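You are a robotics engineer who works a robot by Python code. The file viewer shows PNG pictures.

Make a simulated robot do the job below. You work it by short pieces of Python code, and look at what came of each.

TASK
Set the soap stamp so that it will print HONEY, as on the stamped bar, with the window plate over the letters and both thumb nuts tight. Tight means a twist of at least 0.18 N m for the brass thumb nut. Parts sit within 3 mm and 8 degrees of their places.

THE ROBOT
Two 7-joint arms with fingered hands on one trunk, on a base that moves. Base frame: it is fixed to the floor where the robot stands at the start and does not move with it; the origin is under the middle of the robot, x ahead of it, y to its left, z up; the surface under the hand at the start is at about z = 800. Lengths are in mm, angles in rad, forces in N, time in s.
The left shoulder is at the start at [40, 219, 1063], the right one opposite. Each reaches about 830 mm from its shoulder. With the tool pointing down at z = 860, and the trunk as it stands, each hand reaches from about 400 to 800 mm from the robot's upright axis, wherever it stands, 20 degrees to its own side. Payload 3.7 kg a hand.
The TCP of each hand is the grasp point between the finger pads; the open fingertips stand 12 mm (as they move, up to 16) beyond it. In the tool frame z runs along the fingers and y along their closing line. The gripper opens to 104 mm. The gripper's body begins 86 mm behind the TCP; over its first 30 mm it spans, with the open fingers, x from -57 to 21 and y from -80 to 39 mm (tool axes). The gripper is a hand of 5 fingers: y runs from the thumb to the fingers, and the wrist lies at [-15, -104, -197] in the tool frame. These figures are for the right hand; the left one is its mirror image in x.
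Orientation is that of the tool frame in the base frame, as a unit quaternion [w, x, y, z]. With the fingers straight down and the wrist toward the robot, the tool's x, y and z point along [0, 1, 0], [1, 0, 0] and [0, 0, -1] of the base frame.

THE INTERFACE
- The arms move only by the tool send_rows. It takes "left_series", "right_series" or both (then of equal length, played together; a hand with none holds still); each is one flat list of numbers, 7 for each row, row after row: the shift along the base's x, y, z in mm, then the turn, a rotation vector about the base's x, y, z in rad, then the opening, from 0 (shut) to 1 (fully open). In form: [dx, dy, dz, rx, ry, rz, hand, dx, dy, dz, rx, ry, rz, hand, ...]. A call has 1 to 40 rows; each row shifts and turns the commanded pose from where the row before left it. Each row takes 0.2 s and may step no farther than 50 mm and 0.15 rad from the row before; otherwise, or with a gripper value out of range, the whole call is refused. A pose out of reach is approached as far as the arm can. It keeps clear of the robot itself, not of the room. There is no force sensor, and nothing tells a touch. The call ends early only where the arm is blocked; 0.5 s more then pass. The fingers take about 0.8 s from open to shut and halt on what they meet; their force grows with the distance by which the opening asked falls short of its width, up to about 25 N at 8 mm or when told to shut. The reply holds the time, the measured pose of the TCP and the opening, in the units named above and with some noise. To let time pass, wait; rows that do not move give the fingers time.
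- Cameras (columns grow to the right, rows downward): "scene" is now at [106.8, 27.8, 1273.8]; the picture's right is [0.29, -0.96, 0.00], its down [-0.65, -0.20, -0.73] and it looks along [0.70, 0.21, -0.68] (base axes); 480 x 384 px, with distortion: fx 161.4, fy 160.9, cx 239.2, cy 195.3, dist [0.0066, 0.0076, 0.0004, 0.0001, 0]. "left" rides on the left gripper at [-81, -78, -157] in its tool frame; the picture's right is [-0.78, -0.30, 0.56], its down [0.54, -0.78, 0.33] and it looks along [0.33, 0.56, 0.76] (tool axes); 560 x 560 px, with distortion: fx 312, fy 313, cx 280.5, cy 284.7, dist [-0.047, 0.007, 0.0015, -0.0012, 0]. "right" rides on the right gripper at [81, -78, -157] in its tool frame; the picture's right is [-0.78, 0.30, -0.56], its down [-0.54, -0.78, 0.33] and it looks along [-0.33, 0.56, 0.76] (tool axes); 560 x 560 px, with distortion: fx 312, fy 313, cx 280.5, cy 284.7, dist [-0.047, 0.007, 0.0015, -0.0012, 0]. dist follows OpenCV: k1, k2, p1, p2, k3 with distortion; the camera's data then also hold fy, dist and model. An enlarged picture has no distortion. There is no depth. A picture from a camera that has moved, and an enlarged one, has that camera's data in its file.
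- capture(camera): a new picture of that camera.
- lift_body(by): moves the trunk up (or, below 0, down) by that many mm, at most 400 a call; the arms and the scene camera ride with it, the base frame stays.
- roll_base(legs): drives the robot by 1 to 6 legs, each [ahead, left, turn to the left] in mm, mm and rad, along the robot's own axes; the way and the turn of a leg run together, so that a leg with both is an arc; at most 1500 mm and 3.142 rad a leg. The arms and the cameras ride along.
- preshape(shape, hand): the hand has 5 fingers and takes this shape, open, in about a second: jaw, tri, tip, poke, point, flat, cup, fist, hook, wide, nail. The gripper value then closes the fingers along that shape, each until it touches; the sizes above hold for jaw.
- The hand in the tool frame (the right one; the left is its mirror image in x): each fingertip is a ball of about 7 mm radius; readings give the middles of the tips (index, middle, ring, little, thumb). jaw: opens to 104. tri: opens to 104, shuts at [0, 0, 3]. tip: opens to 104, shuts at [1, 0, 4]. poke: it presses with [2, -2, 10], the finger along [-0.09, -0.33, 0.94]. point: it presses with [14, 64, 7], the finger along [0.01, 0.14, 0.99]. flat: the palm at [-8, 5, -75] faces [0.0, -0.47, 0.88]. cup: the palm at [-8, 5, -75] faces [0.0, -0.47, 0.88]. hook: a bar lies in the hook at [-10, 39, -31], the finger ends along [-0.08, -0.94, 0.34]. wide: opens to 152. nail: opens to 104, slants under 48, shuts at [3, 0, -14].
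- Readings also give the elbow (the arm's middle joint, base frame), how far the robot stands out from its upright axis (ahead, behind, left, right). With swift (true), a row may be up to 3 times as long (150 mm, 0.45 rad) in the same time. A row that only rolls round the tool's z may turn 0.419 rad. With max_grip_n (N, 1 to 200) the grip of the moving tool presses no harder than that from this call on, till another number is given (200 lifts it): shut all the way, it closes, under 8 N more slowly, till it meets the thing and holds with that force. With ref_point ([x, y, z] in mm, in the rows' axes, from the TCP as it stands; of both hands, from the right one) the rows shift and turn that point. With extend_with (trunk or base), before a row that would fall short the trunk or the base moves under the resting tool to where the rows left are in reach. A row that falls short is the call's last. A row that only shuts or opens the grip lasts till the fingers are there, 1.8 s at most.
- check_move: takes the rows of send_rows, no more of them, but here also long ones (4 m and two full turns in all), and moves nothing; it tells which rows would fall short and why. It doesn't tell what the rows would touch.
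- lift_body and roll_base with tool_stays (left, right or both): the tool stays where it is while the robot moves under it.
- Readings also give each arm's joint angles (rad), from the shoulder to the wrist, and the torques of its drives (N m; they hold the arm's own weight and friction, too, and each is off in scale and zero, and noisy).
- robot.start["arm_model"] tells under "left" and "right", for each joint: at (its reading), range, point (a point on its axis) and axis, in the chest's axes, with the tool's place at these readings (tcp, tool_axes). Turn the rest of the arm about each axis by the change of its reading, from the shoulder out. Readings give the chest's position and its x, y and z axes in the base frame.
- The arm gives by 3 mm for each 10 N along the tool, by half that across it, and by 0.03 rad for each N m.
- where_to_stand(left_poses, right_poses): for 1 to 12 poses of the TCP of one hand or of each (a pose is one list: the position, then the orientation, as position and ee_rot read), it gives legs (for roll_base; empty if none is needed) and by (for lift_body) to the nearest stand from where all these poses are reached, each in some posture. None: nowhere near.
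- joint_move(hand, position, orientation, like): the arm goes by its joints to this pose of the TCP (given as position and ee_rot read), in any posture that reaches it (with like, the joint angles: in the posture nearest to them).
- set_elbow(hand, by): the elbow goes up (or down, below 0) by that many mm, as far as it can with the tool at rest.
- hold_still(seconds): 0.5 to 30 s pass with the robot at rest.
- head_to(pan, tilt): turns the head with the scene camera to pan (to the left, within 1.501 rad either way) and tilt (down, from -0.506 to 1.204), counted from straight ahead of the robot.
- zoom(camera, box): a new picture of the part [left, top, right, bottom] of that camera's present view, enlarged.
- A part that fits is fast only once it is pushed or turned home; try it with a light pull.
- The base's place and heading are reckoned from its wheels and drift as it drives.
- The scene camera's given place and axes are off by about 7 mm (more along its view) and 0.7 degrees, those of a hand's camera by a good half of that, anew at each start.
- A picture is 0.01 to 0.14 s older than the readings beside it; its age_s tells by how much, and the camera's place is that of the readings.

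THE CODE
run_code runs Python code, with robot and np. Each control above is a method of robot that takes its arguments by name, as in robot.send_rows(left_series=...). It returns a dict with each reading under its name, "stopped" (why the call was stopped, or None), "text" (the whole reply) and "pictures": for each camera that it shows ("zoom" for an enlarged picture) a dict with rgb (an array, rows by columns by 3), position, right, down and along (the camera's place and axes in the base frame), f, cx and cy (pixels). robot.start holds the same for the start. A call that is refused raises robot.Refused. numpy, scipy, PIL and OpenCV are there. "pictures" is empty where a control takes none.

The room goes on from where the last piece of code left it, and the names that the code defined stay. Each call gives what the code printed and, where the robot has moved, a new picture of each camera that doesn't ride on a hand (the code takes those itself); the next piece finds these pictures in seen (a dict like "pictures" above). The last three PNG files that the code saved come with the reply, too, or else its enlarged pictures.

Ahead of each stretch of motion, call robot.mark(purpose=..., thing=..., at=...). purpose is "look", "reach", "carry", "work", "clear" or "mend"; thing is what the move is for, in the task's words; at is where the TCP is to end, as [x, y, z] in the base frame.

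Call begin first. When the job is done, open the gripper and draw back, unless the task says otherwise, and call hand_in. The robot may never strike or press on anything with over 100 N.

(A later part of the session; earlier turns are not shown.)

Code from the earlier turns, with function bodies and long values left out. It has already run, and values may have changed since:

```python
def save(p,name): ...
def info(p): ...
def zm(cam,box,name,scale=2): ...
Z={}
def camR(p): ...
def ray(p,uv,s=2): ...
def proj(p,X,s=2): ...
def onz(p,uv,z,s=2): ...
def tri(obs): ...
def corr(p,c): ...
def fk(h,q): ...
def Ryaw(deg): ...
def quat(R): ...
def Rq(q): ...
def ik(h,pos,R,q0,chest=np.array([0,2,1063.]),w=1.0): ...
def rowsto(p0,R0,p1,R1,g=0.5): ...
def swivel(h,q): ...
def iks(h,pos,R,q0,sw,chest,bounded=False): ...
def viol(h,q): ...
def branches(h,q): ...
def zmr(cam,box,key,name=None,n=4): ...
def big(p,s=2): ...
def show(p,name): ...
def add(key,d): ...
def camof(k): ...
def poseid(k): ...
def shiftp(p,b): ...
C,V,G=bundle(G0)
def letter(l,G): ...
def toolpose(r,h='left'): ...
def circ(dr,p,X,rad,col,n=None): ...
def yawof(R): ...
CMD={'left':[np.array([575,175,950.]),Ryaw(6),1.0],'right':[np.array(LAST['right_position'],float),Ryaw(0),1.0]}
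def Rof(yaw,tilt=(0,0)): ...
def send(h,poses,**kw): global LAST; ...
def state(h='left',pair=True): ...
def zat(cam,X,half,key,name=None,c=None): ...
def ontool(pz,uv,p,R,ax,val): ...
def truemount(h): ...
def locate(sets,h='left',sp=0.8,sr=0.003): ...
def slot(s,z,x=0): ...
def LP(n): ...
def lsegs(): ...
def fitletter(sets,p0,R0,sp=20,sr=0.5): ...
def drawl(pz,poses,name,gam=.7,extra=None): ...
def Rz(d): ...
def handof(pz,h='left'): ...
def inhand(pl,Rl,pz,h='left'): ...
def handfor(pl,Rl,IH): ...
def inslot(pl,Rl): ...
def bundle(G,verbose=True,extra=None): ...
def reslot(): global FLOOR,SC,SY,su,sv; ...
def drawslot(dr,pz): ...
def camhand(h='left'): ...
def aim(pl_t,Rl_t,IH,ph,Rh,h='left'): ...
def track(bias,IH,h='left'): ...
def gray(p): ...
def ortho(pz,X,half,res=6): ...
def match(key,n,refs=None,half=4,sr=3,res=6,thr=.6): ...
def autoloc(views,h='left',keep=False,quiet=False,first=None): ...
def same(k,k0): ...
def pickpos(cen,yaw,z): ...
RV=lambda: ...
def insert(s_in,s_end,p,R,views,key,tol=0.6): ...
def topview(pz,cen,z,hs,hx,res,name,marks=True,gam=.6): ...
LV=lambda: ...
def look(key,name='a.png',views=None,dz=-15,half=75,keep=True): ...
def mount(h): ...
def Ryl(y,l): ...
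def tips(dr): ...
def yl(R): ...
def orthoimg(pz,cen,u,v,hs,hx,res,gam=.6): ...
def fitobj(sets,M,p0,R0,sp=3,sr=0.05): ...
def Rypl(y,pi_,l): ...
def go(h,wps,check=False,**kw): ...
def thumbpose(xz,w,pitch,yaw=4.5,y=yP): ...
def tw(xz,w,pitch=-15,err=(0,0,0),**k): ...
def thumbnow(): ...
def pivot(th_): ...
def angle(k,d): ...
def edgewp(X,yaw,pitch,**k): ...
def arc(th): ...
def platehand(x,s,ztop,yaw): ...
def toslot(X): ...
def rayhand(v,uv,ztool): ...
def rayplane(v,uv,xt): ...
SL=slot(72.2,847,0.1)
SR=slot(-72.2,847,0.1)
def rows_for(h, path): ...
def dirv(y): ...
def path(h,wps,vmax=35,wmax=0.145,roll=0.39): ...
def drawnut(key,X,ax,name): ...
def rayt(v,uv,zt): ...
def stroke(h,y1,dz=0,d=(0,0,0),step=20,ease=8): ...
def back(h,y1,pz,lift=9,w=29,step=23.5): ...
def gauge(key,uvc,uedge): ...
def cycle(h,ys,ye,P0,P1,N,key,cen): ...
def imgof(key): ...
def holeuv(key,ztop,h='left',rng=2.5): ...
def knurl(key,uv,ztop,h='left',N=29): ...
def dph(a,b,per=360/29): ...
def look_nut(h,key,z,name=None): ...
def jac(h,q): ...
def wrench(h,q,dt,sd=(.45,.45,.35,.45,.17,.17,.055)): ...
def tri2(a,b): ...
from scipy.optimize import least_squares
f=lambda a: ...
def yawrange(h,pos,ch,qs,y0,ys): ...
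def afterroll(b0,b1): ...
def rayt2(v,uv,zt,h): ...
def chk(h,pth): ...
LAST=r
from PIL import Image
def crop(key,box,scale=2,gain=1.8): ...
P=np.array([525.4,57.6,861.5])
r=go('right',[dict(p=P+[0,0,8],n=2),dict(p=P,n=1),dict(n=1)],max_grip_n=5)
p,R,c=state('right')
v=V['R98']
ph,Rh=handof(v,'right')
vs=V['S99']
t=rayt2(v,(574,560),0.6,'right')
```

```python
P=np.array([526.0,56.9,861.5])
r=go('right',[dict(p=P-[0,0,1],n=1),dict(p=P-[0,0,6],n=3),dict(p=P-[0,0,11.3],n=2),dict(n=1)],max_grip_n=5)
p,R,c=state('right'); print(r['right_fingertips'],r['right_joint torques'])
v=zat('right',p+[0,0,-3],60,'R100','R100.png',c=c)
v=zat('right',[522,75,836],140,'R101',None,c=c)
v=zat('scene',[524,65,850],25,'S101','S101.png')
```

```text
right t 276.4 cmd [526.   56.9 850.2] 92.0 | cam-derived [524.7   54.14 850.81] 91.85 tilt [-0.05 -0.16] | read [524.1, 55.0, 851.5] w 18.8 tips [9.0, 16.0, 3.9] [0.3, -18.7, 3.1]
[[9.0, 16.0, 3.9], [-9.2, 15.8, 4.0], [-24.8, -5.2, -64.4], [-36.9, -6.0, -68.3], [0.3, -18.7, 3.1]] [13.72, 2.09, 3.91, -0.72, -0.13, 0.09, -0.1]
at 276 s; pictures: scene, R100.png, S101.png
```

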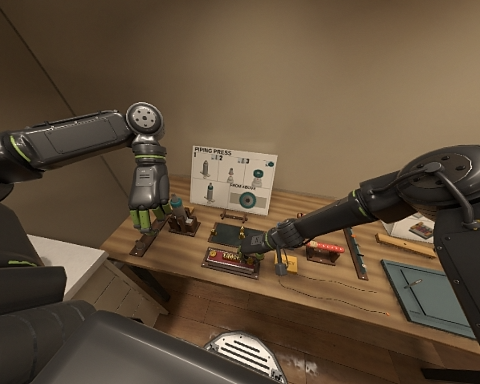

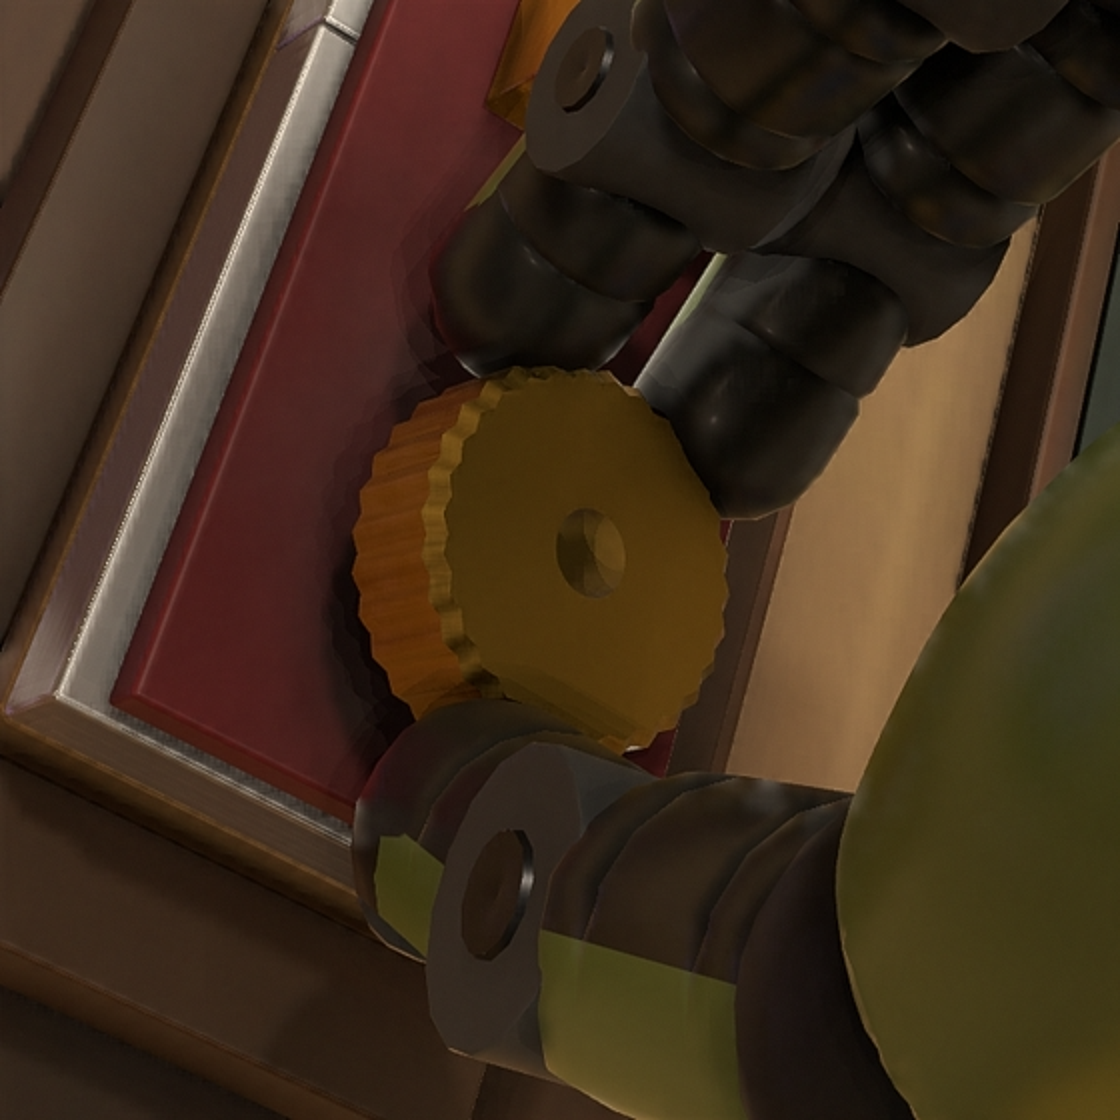

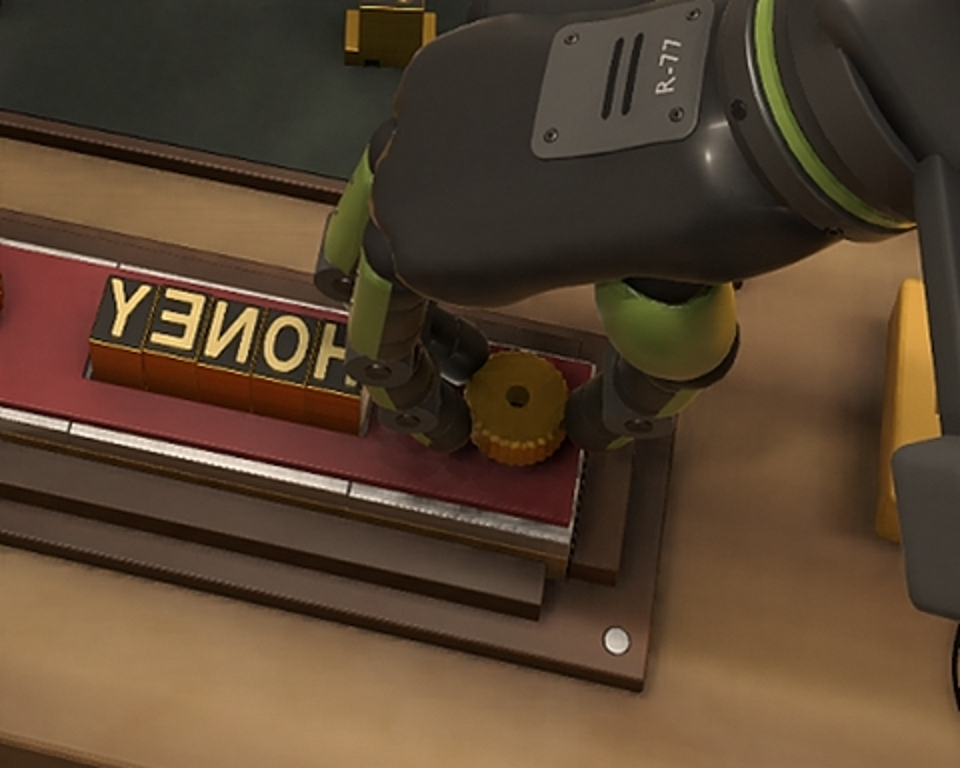

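```python
pl,Rl=None,None
show(Z['R101'],'R101.png')
for k in ['rnr','rfr','enr','enl']: print(k,proj(V['R101'],G[k]))
a=crop('R100',(320,340,770,790),2,2.0); a.save('c100.png')
```

```text
rnr [[212.57 776.99]]
rfr [[554.47 934.32]]
enr [[476.11 423.1 ]]
enl [[583.05 154.01]]
at 276 s; pictures: R101.png, c100.png
```

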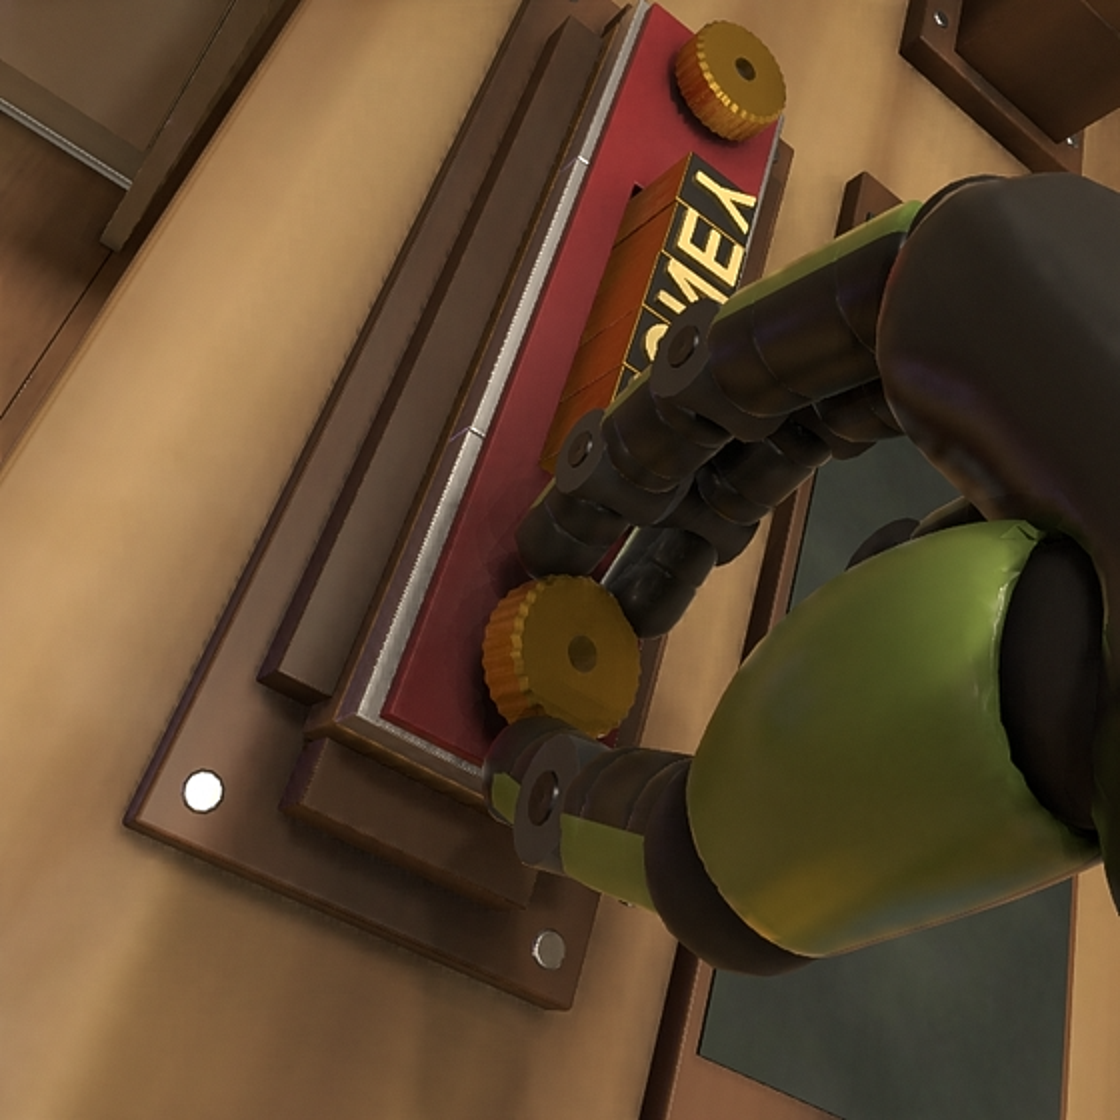

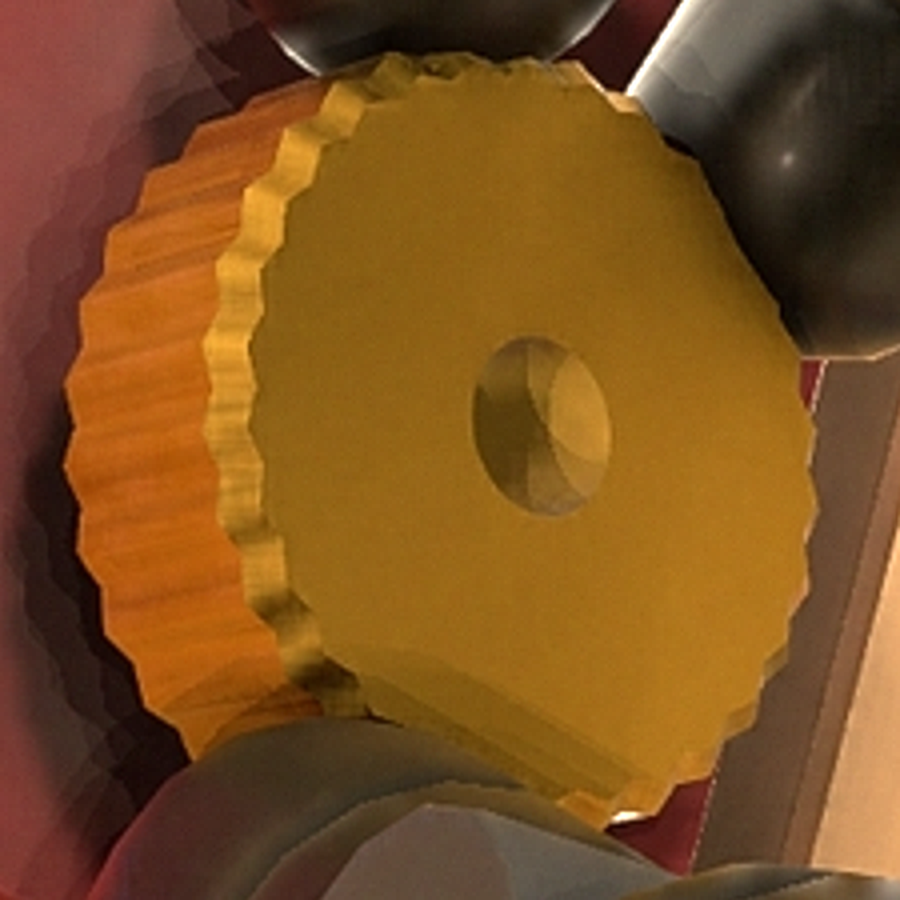

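```python
pl,Rl=locate([('R101',{'rnr':(203,791),'rfr':(548,948),'enr':(474,432),'enl':(583,160)}),('R100',{'enr':(336,27)})],'right',sp=2.5,sr=0.006)
def fitnut(v,hole,top,bot,X0,geo=(13,1,9),free=False):
    def unp(x):
        a=np.r_[x[3:5],1]; a/=np.linalg.norm(a); return x[:3],a
    def f(x):
        X,a=unp(x); g=(x[5],1,x[6]) if free else geo; r=[(proj(v,X)[0]-hole)*0.1*2]
        for pts,dz in ((top,g[1]),(bot,g[2])):
            for uv in pts:
                o=v['position']; d=onz(v,uv,700)-o; c=X-dz*a; Y=o+d*((c-o)@a)/(d@a); r.append([np.linalg.norm(Y-c)-g[0]])
        if free: r.append((x[:5]-np.r_[X0,0,0])*[0,0,10,100,100])
        return np.concatenate(r)
    s=least_squares(f,np.r_[X0,0,0,13,9] if free else np.r_[X0,0,0]); X,a=unp(s.x)
    print('X',np.round(X,2),'tilt deg',np.round(np.degrees(a[:2]),1),'rms',round(np.sqrt(np.mean(s.fun**2)),3),s.x[5:]); return X,a,s.x
cv=lambda L,o:np.array(L,float)/2+o
v=V['R94']; ph,Rh=handof(v,'right')
top=cv([(174,370),(178,445),(191,530),(186,290),(212,215),(254,158),(222,605),(265,678),(842,498),(833,572),(832,420),(812,645),(778,712),(735,768),(680,805)],(320,350))
bot=cv([(62,412),(62,492),(78,575),(75,333),(101,262),(108,652),(142,203),(192,156),(153,722)],(320,350))
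X,a,x=fitnut(v,cv((533,427),(320,350)),top,bot,ph+[0,0,-.6],free=True); geo=(x[5],1,x[6])
fitnut(v,cv((533,427),(320,350)),top,bot,ph+[0,0,-.6],geo); print(ph)
v=V['R100']; ph,Rh=handof(v,'right')
bot=cv([(67,385),(66,465),(78,548),(80,302),(107,233),(103,628),(148,172),(197,127),(140,700)],(320,340))
top=cv([(204,350),(205,430),(218,515),(217,265),(244,190),(285,130),(245,595),(285,668),(818,510),(810,578),(816,430),(790,650),(755,720),(712,775),(660,810)],(320,340))
X,a,x=fitnut(v,cv((542,427),(320,340)),top,bot,ph+[0,0,.6],geo); print('bottom',X-12.3*a,'hand',ph)
print('plate corner',onz(v,(111,702),835.8))
vs=V['S101']; print('scene: rnr',onz(vs,(617,640),G['rnr'][2])-G['rnr'])
for z in (849,850.5,852): print(z,onz(vs,(517,396),z),onz(v,(591,553),z))
```

```text
located [524.75  56.82 849.84] 92.16 tilt [ 0.33 -0.2 ] corr [-0.42 -1.61  2.26] [ 0.02  0.16 -0.45] rms px 1.22
X [ 912.85 -280.04  938.36] tilt deg [0. 0.] rms 0.113 [13.22  8.24]
X [ 912.94 -280.54  937.62] tilt deg [1.1 0.8] rms 0.095 []
[ 913.9  -279.91  938.96]
X [524.77  56.21 850.84] tilt deg [5.9 1.4] rms 0.078 []
bottom [523.49  55.92 838.61] hand [524.75  56.82 849.84]
plate corner [504.39  36.43 835.8 ]
scene: rnr [-1.52 -0.13  0.  ]
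849 [524.48  56.1  849.  ] [525.73  57.2  849.  ]
850.5 [523.77  56.02 850.5 ] [524.94  56.41 850.5 ]
852 [523.06  55.95 852.  ] [524.15  55.62 852.  ]
at 276 s; pictures: none, as the robot has not moved
```

```python
robot.mark(purpose='work',thing='second brass thumb nut',at=[524.3,55.4,850])
P=np.array([524.4,56.5,850.2])
r=go('right',[dict(p=P,n=1),dict(n=1)],max_grip_n=5)
p,R,c=state('right'); print(r['right_fingertips'],r['right_joint torques'])
v=zat('right',p+[0,0,-3],60,'R102',None,c=c)
v=zat('right',[522,75,836],140,'R103',None,c=c)
v=zat('scene',[524,65,850],25,'S103','S103.png')
crop('R102',(320,340,770,790),2,2.0).save('c102.png')
for dy in [(92,60,0,-45,-90,-110,-120,-130)]:
    print(chk('right',[(P,y) for y in dy])[:500])
```

```text
right t 277.1 cmd [524.4  56.5 850.2] 92.0 | cam-derived [522.52  56.04 852.82] 91.73 tilt [ 0.08 -0.07] | read [523.3, 55.9, 851.4] w 18.6 tips [9.0, 16.0, 3.9] [0.3, -18.7, 3.1]
[[9.0, 16.0, 3.9], [-9.2, 15.8, 4.0], [-24.8, -5.2, -64.4], [-36.9, -6.0, -68.3], [0.3, -18.7, 3.1]] [12.76, 1.49, 4.24, 0.23, -0.03, -0.49, 0.04]
every row is in reach
right fingertips at the last pose, as now bent (base frame): [[519.0, 36.0, 848.0], [506.0, 48.0, 848.0], [507.0, 74.0, 916.0], [499.0, 83.0, 921.0], [535.0, 69.0, 849.0]]
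at 277 s; pictures: scene, S103.png, c102.png
```

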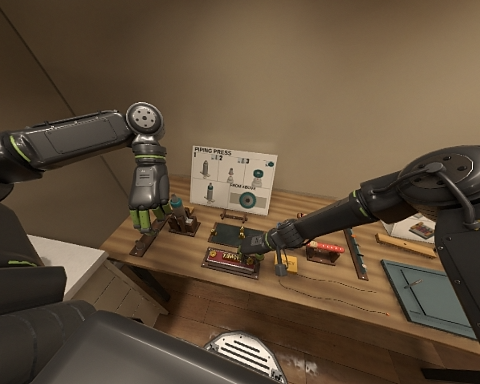

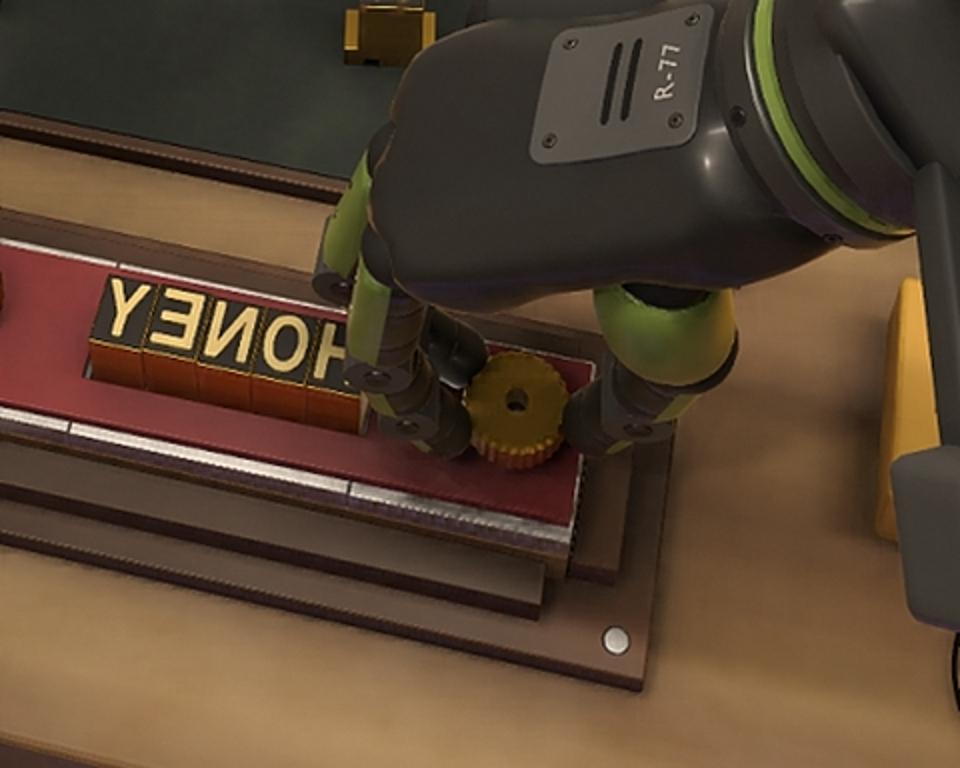

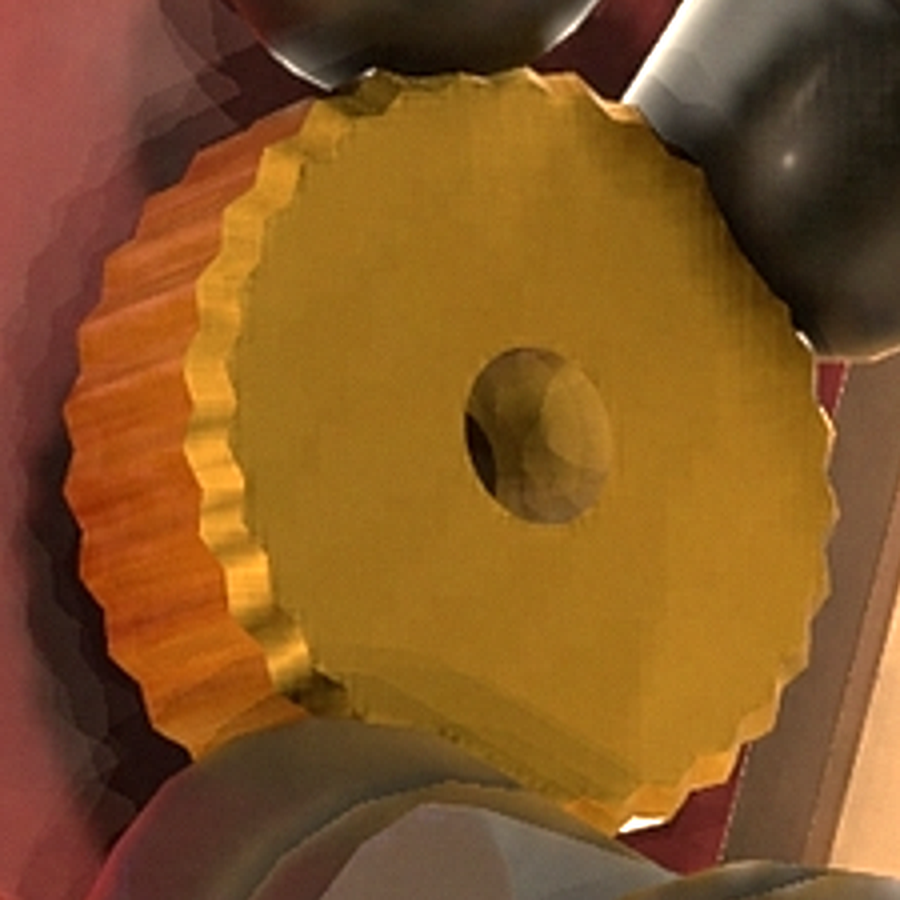

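```python
print(knurl('R102',(589,558),850.6,'right'))
r=go('right',stroke('right',-10,dz=-0.5,d=(-0.4,-0.3,0),step=15),max_grip_n=6)
p,R,c=state('right'); print(r['right_fingertips'],r['right_joint torques'],r['right_joint angles'],r['right_elbow'])
v=zat('right',p+[0,0,-3],60,'R104','R104.png',c=c)
v=zat('right',[522,65,836],140,'R105','R105.png',c=c)
v=zat('scene',[524,65,850],25,'S105','S105.png')
```

```text
R102 uv [589 558] amp 1.6 phase world 12.2 hand 7.4 yaw 91.7
(np.float64(12.217967644050468), np.float64(7.382691457458975), np.float64(91.73182791072942))
right t 279.0 cmd [524.   56.2 849.7] -10.0 | cam-derived [522.87  54.09 852.31] -10.4 tilt [-0.02 -0.44] | read [522.7, 55.4, 853.3] w 17.6 tips [9.9, 16.2, 4.8] [0.7, -18.0, 3.1]
[[9.9, 16.2, 4.8], [-9.2, 15.8, 4.0], [-25.4, -4.0, -64.7], [-36.5, -5.8, -69.8], [0.7, -18.0, 3.1]] [11.22, -0.52, 5.25, 2.19, -0.25, 0.97, -0.05] [1.3, 0.047, -1.881, 1.885, -2.489, 1.698, -1.028] [492.4, -217.3, 1118.4]
at 279 s; pictures: scene, R104.png, R105.png, S105.png
```

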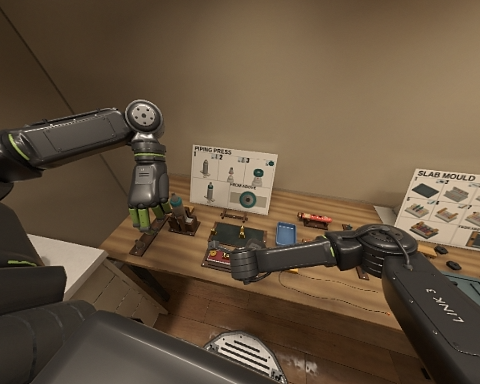

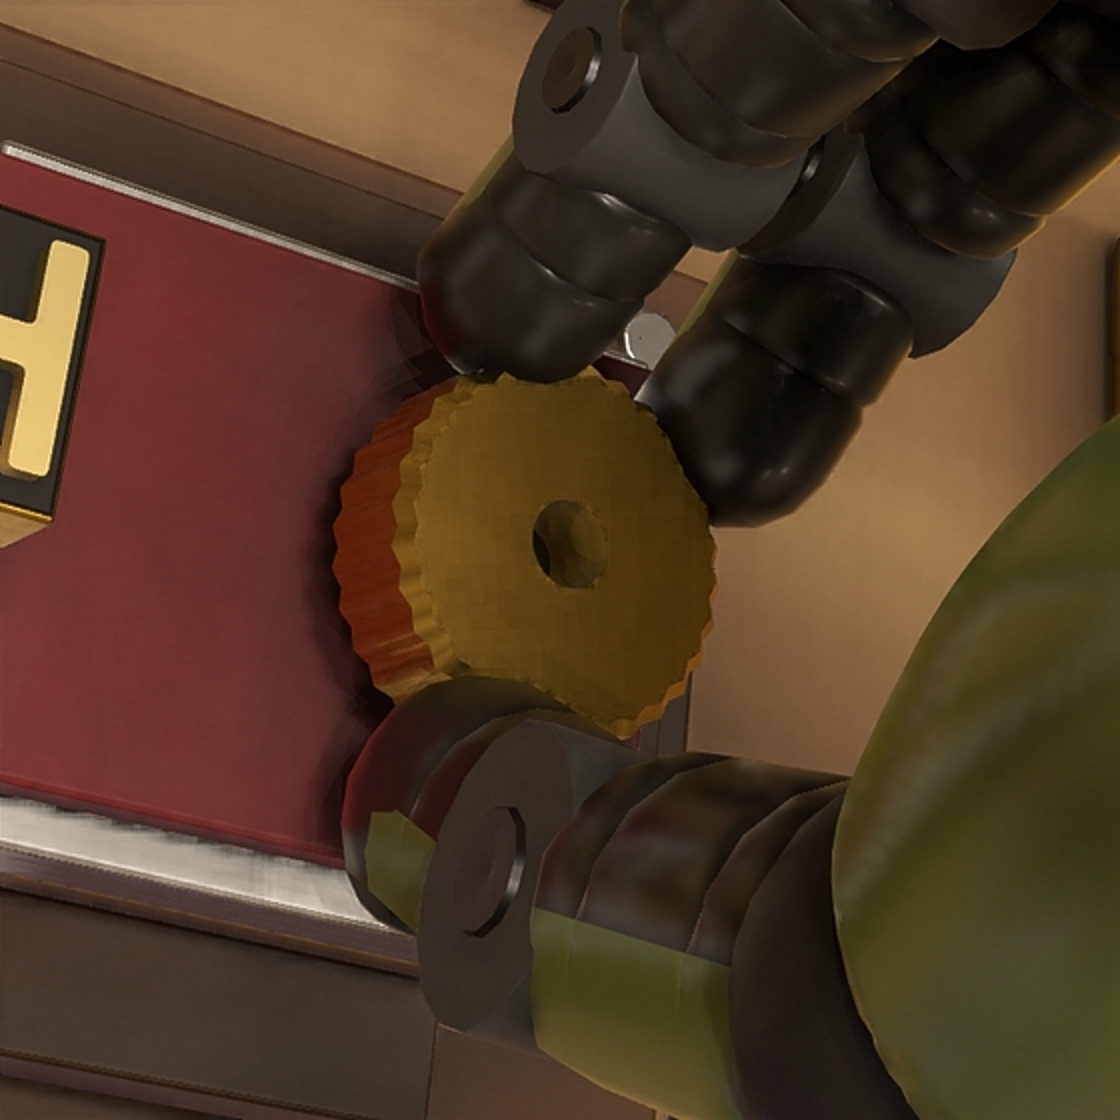

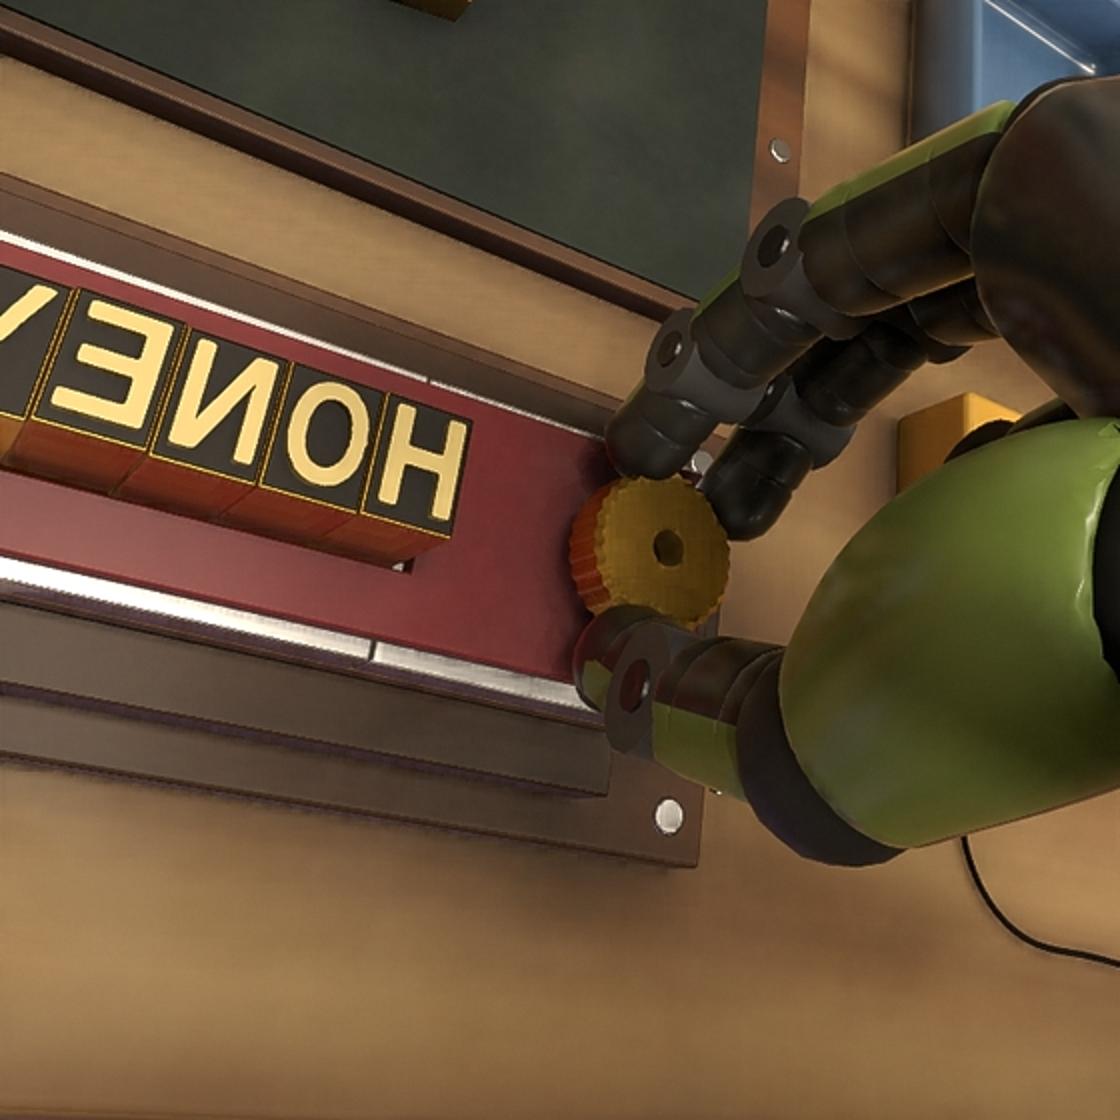

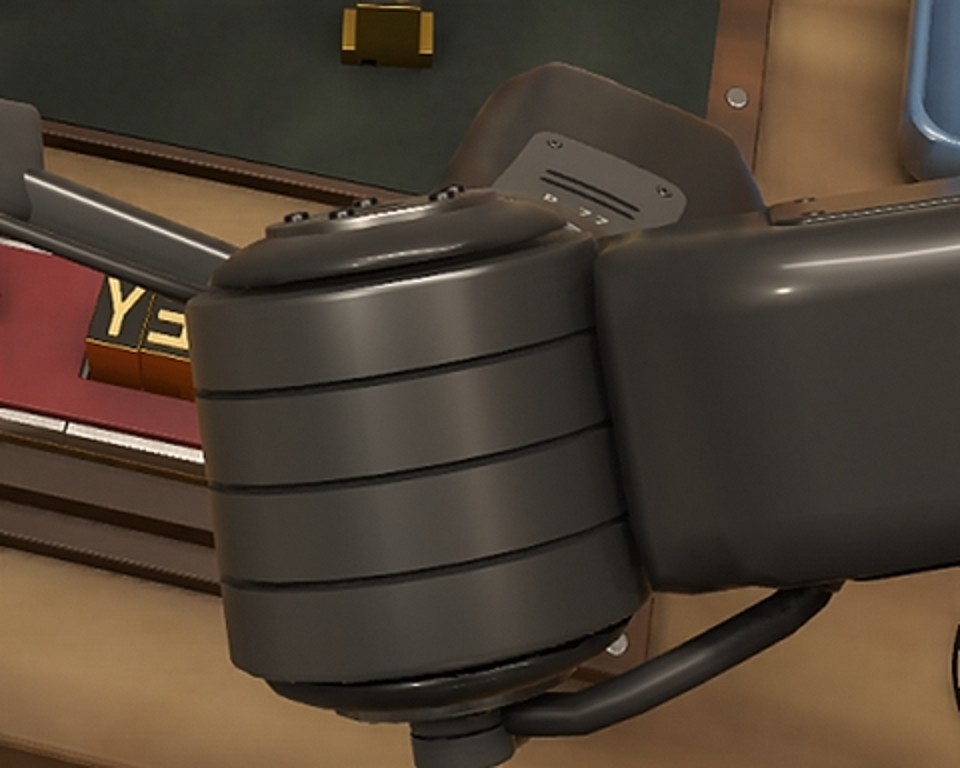

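```python
pl,Rl=locate([('R105',{'rnr':(669,816),'enr':(372,650),'efr':(429,382),'riv':(780,151)})],'right',sp=2.5,sr=0.006) if np.linalg.norm(proj(V['R105'],G['riv'])[0]-[780,151])<30 else locate([('R105',{'rnr':(669,816),'enr':(372,650),'efr':(429,382)})],'right',sp=2.5,sr=0.006)
for z in (849,850,851): print(z,onz(V['R105'],(668,548),z))
r=go('right',stroke('right',-120,dz=-1.0,d=(0,0,0),step=16),max_grip_n=6)
p,R,c=state('right'); print(r['right_fingertips'],r['right_joint torques'],r['right_joint angles'],r['right_elbow'])
v=zat('right',p+[0,0,-3],60,'R106','R106.png',c=c)
v=zat('right',[522,65,836],140,'R107','R107.png',c=c)
```

```text
located [523.84  54.39 851.61] -10.22 tilt [-0.04  0.04] corr [ 1.16 -0.19  0.77] [ 0.16 -0.48  0.09] rms px 3.41
849 [524.79  54.18 849.  ]
850 [524.39  54.79 850.  ]
851 [523.98  55.4  851.  ]
right t 281.1 cmd [524.   56.2 848.7] -120.0 | cam-derived [523.06  53.9  852.08] -120.36 tilt [-0.65 -0.26] | read [523.3, 54.5, 852.8] w 20.1 tips [8.8, 15.3, 3.3] [-0.8, -18.7, 2.7]
[[8.8, 15.3, 3.3], [-8.8, 14.8, 3.0], [-25.4, -4.0, -64.7], [-36.5, -5.8, -69.8], [-0.8, -18.7, 2.7]] [12.12, -3.09, 4.38, 1.87, 0.56, 1.51, 0.02] [1.239, -0.251, -1.681, 1.042, -1.646, 2.012, 0.309] [475.1, -124.0, 1108.5]
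at 281 s; pictures: scene, R106.png, R107.png
```

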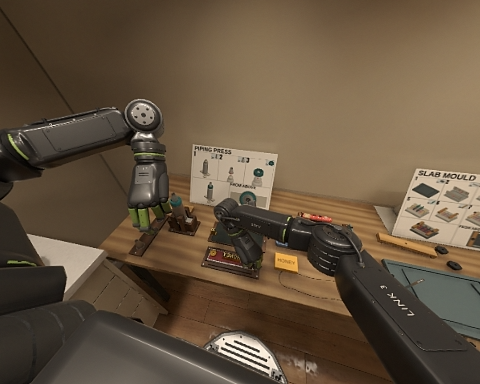

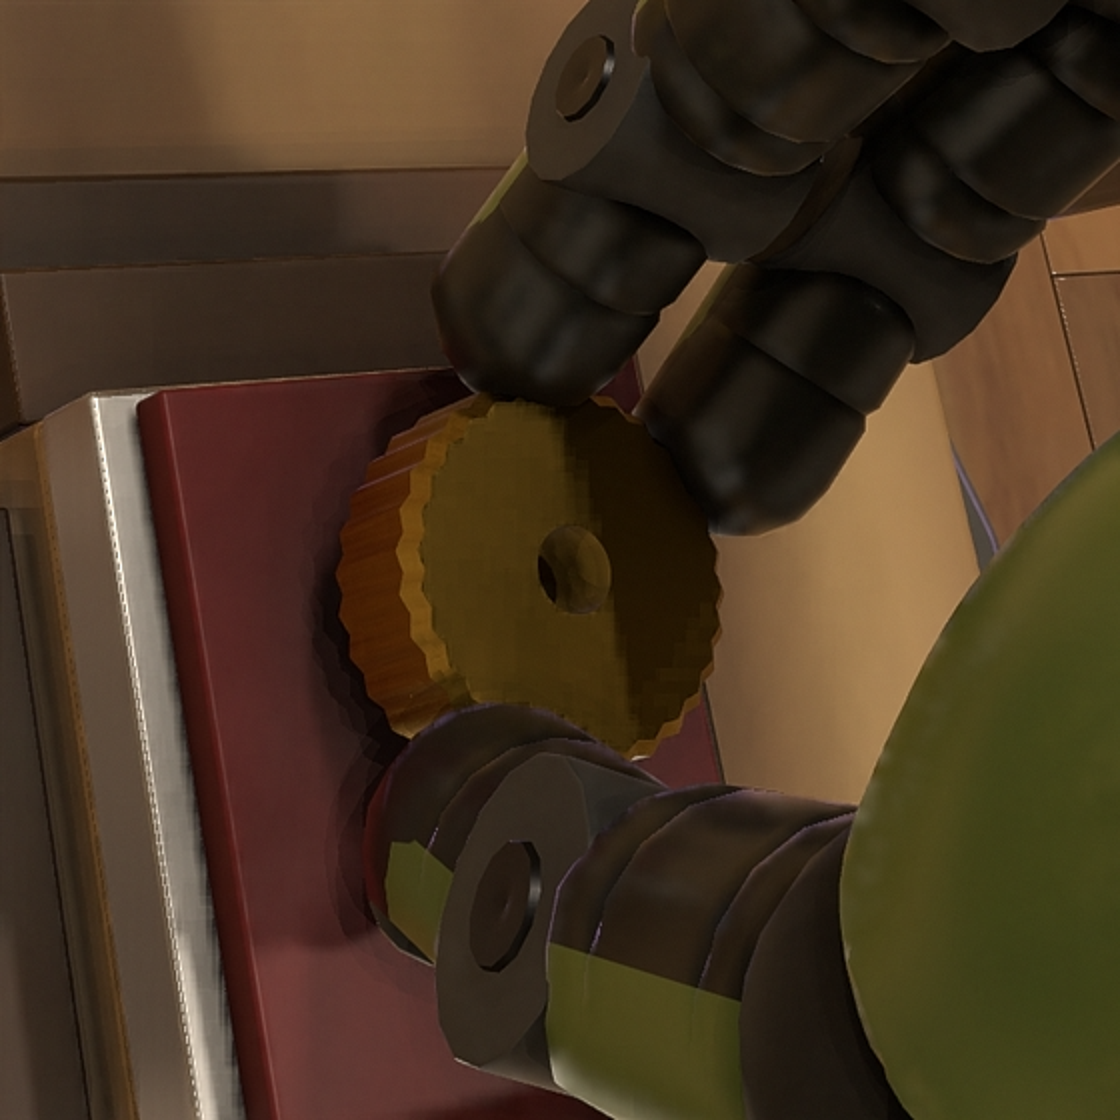

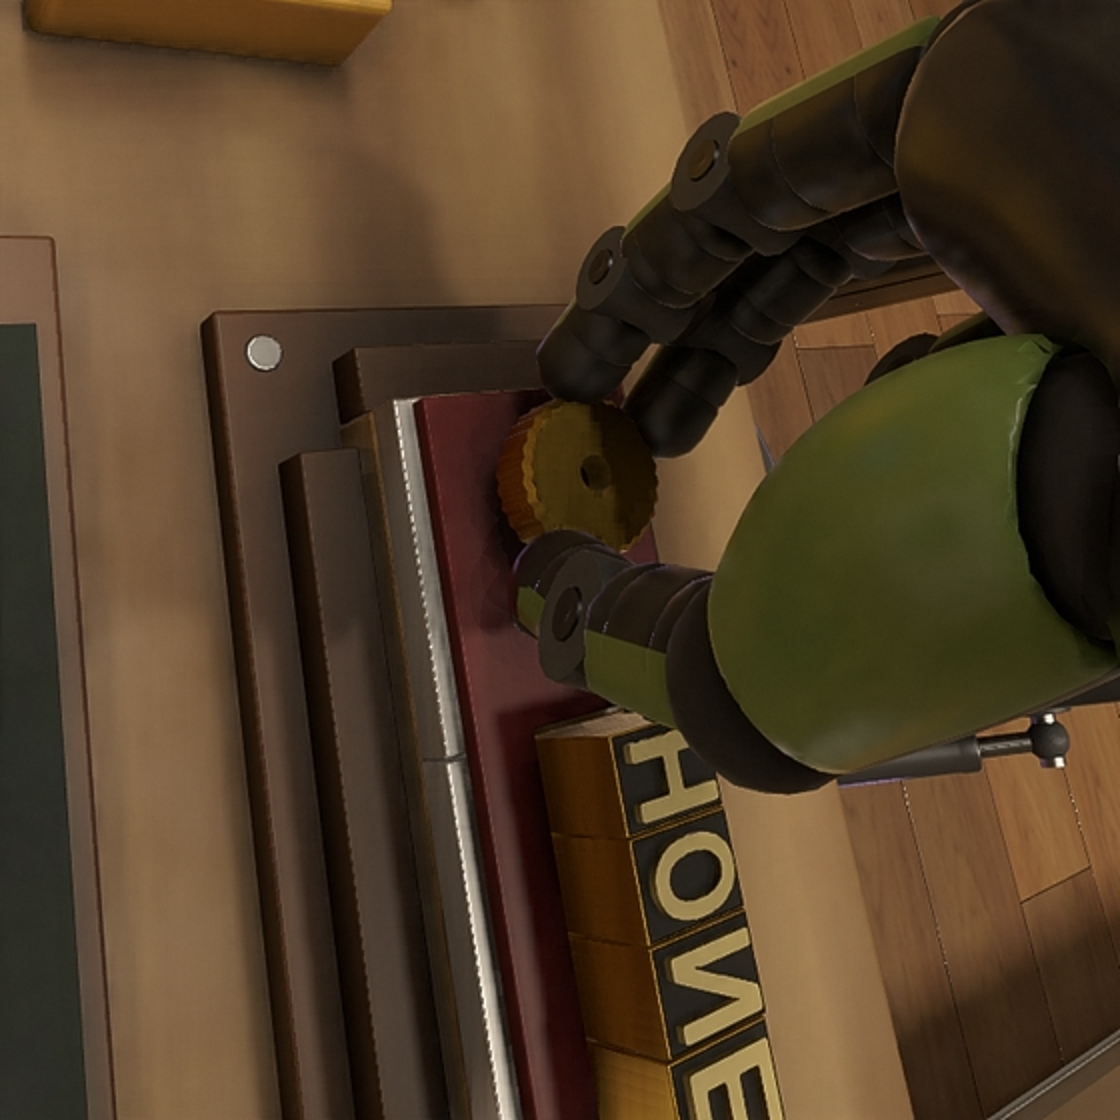

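```python
pl,Rl=locate([('R107',{'rfr':(264,353),'efr':(455,760),'hfr':(395,401)}),('R106',{'hfr':(93,395)})],'right',sp=2.5,sr=0.006)
for z in (849,850,851): print(z,onz(V['R106'],(575,569),z))
def cyc(ys,ye,P0,P1,N,key):
    h='right'; t0=LAST['t']
    r=go(h,back(h,ys,P0)+[dict(g=0,n=1)],max_grip_n=N)
    print('grip',r[h+'_gripper_width'],r[h+'_fingertips'][:2],r[h+'_fingertips'][4],r[h+'_position'],r[h+'_joint torques'])
    if r['stopped']: return r
    zat(h,CMD[h][0]+[-1,-1,-1],60,key+'a',key+'a.png')
    D=np.array(P1)-P0
    r=go(h,stroke(h,ye,dz=D[2],d=[D[0],D[1],0],step=19)+[dict(n=1)])
    print('end',r[h+'_gripper_width'],r[h+'_fingertips'][:2],r[h+'_fingertips'][4],r[h+'_joint torques'],r[h+'_joint angles'],r[h+'_elbow'],round(r['t']-t0,1))
    p,R,cap=state(h)
    zat(h,[522,65,836],140,key,None,c=cap); zat(h,p+[0,0,-3],60,key+'b',key+'b.png',c=cap)
    return r
P0=np.array([524.2,56.3,849.4]); P1=np.array([524.0,56.6,847.4])
go('right',back('right',92,P0),check=True)
r=cyc(92,-120,P0,P1,6,'K2')
```

```text
located [522.55  54.44 849.71] -120.98 tilt [-0.52 -0.5 ] corr [-0.77  0.76  2.02] [-0.16  0.1   0.66] rms px 1.27
849 [523.11  55.64 849.  ]
850 [523.84  55.8  850.  ]
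851 [524.57  55.97 851.  ]
every row is in reach
right fingertips at the last pose, as now bent (base frame): [[513.0, 69.0, 847.0], [531.0, 70.0, 847.0], [547.0, 51.0, 916.0], [560.0, 49.0, 921.0], [524.0, 35.0, 848.0]]
grip 23.0 [[9.6, 17.0, 4.5], [-8.9, 17.6, 3.5]] [1.0, -17.6, 1.9] [523.5, 54.4, 852.8] [12.91, 0.71, 4.22, -0.86, -0.03, -0.1, -0.04]
end 19.2 [[9.0, 15.5, 3.9], [-9.0, 14.8, 2.3]] [0.1, -18.3, 3.1] [10.36, -1.77, 3.88, 1.87, 0.53, 1.05, 0.03] [1.244, -0.257, -1.7, 1.035, -1.634, 1.997, 0.312] [473.9, -121.6, 1107.4] 7.6
right t 288.7 cmd [524.   56.6 847.4] -120.0 | cam-derived [523.3   54.67 849.04] -120.51 tilt [-0.32 -0.26] | read [522.7, 55.2, 850.0] w 19.2 tips [9.0, 15.5, 3.9] [0.1, -18.3, 3.1]
at 289 s; pictures: scene, K2a.png, K2b.png
```

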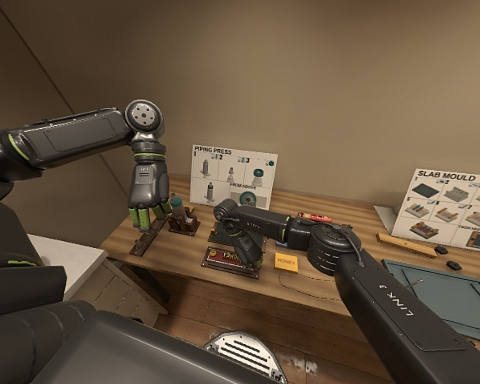

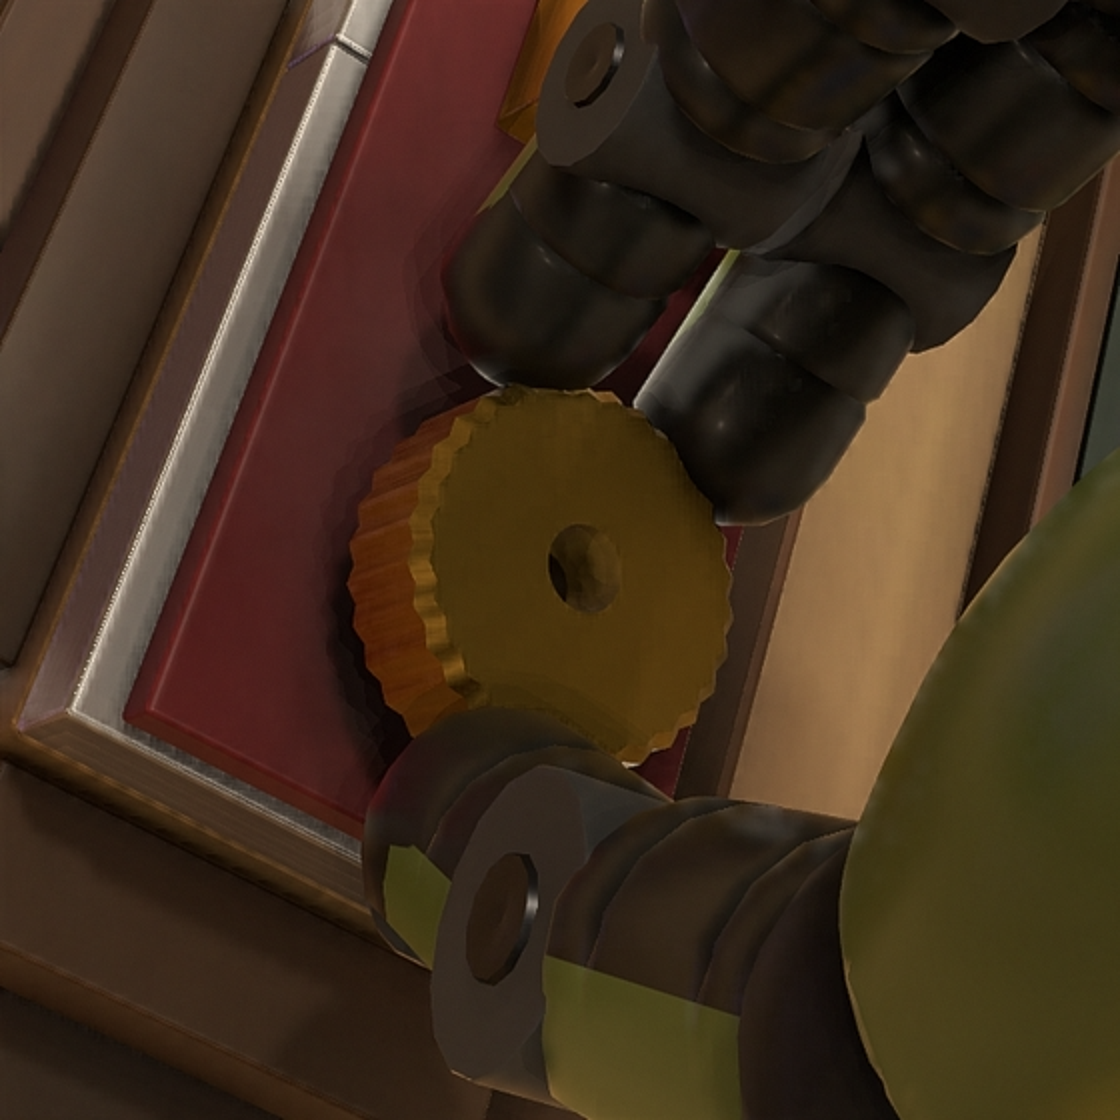

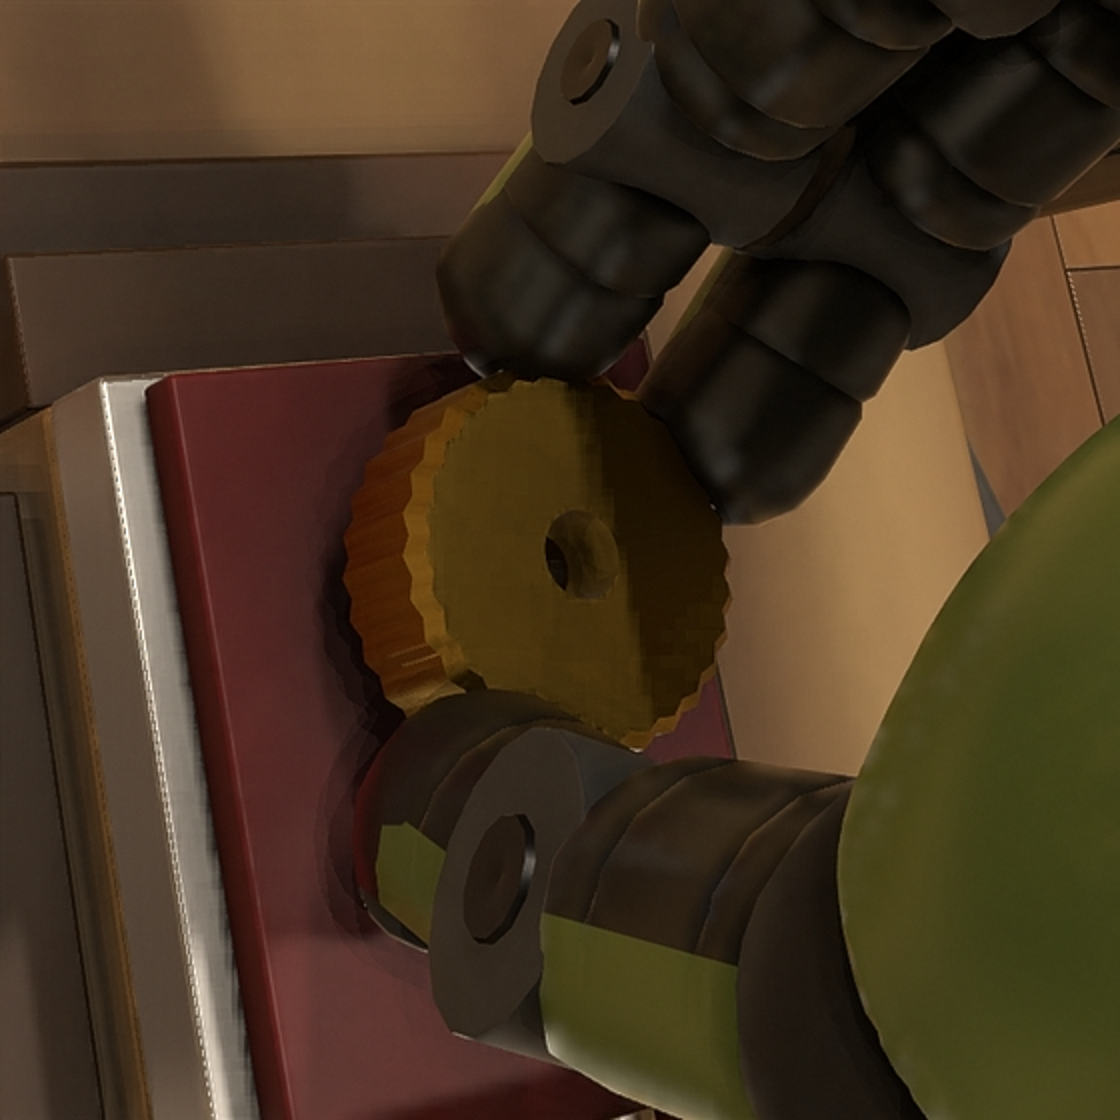

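```python
r=cyc(92,-120,np.array([524.2,56.5,848.6]),np.array([523.9,56.6,847.1]),6,'K3')
if not r['stopped']: r=cyc(92,-120,np.array([524.2,56.5,848.2]),np.array([523.9,56.6,846.7]),6,'K4')
def tile(keys,box,name,gain=1.8,scale=1):
    ims=[crop(k,box,scale,gain) for k in keys]; W=Image.new('RGB',(sum(i.width for i in ims),ims[0].height)); x=0
    for i in ims: W.paste(i,(x,0)); x+=i.width
    W.save(name)
tile(['K2b','K3b','K4b'],(60,320,760,800),'t.png')
```

```text
grip 19.2 [[9.0, 15.5, 3.9], [-9.1, 16.2, 4.4]] [-0.3, -18.3, 3.3] [522.1, 54.8, 851.2] [13.5, 0.8, 4.35, -0.77, -0.01, -0.22, 0.08]
end 20.6 [[9.4, 16.2, 2.6], [-9.0, 15.0, 3.5]] [-0.3, -18.3, 3.3] [10.37, -3.98, 4.48, 2.02, 0.8, 0.79, -0.05] [1.216, -0.257, -1.662, 1.031, -1.684, 2.025, 0.309] [470.9, -121.5, 1099.7] 8.0
right t 296.7 cmd [523.9  56.6 847.1] -120.0 | cam-derived [523.27  55.23 848.89] -120.54 tilt [-0.14 -0.48] | read [523.3, 55.5, 849.5] w 20.6 tips [9.4, 16.2, 2.6] [-0.3, -18.3, 3.3]
grip 20.9 [[7.5, 17.1, 4.2], [-9.1, 15.6, 2.7]] [-1.4, -17.8, 3.3] [522.6, 53.7, 849.6] [12.19, -0.28, 3.94, 0.08, 0.01, -0.42, 0.11]
end 19.9 [[9.0, 16.2, 3.5], [-9.1, 15.6, 2.7]] [-1.4, -17.8, 3.3] [11.64, -1.82, 3.61, 1.94, 0.45, 1.12, -0.01] [1.23, -0.253, -1.676, 1.037, -1.66, 2.009, 0.307] [470.7, -125.2, 1104.1] 7.8
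right t 304.5 cmd [523.9  56.6 846.7] -120.0 | cam-derived [522.35  56.17 848.16] -120.44 tilt [-0.42  0.11] | read [523.2, 54.5, 848.3] w 19.9 tips [9.0, 16.2, 3.5] [-1.4, -17.8, 3.3]
at 304 s; pictures: scene, K3b.png, K4a.png, K4b.png
```

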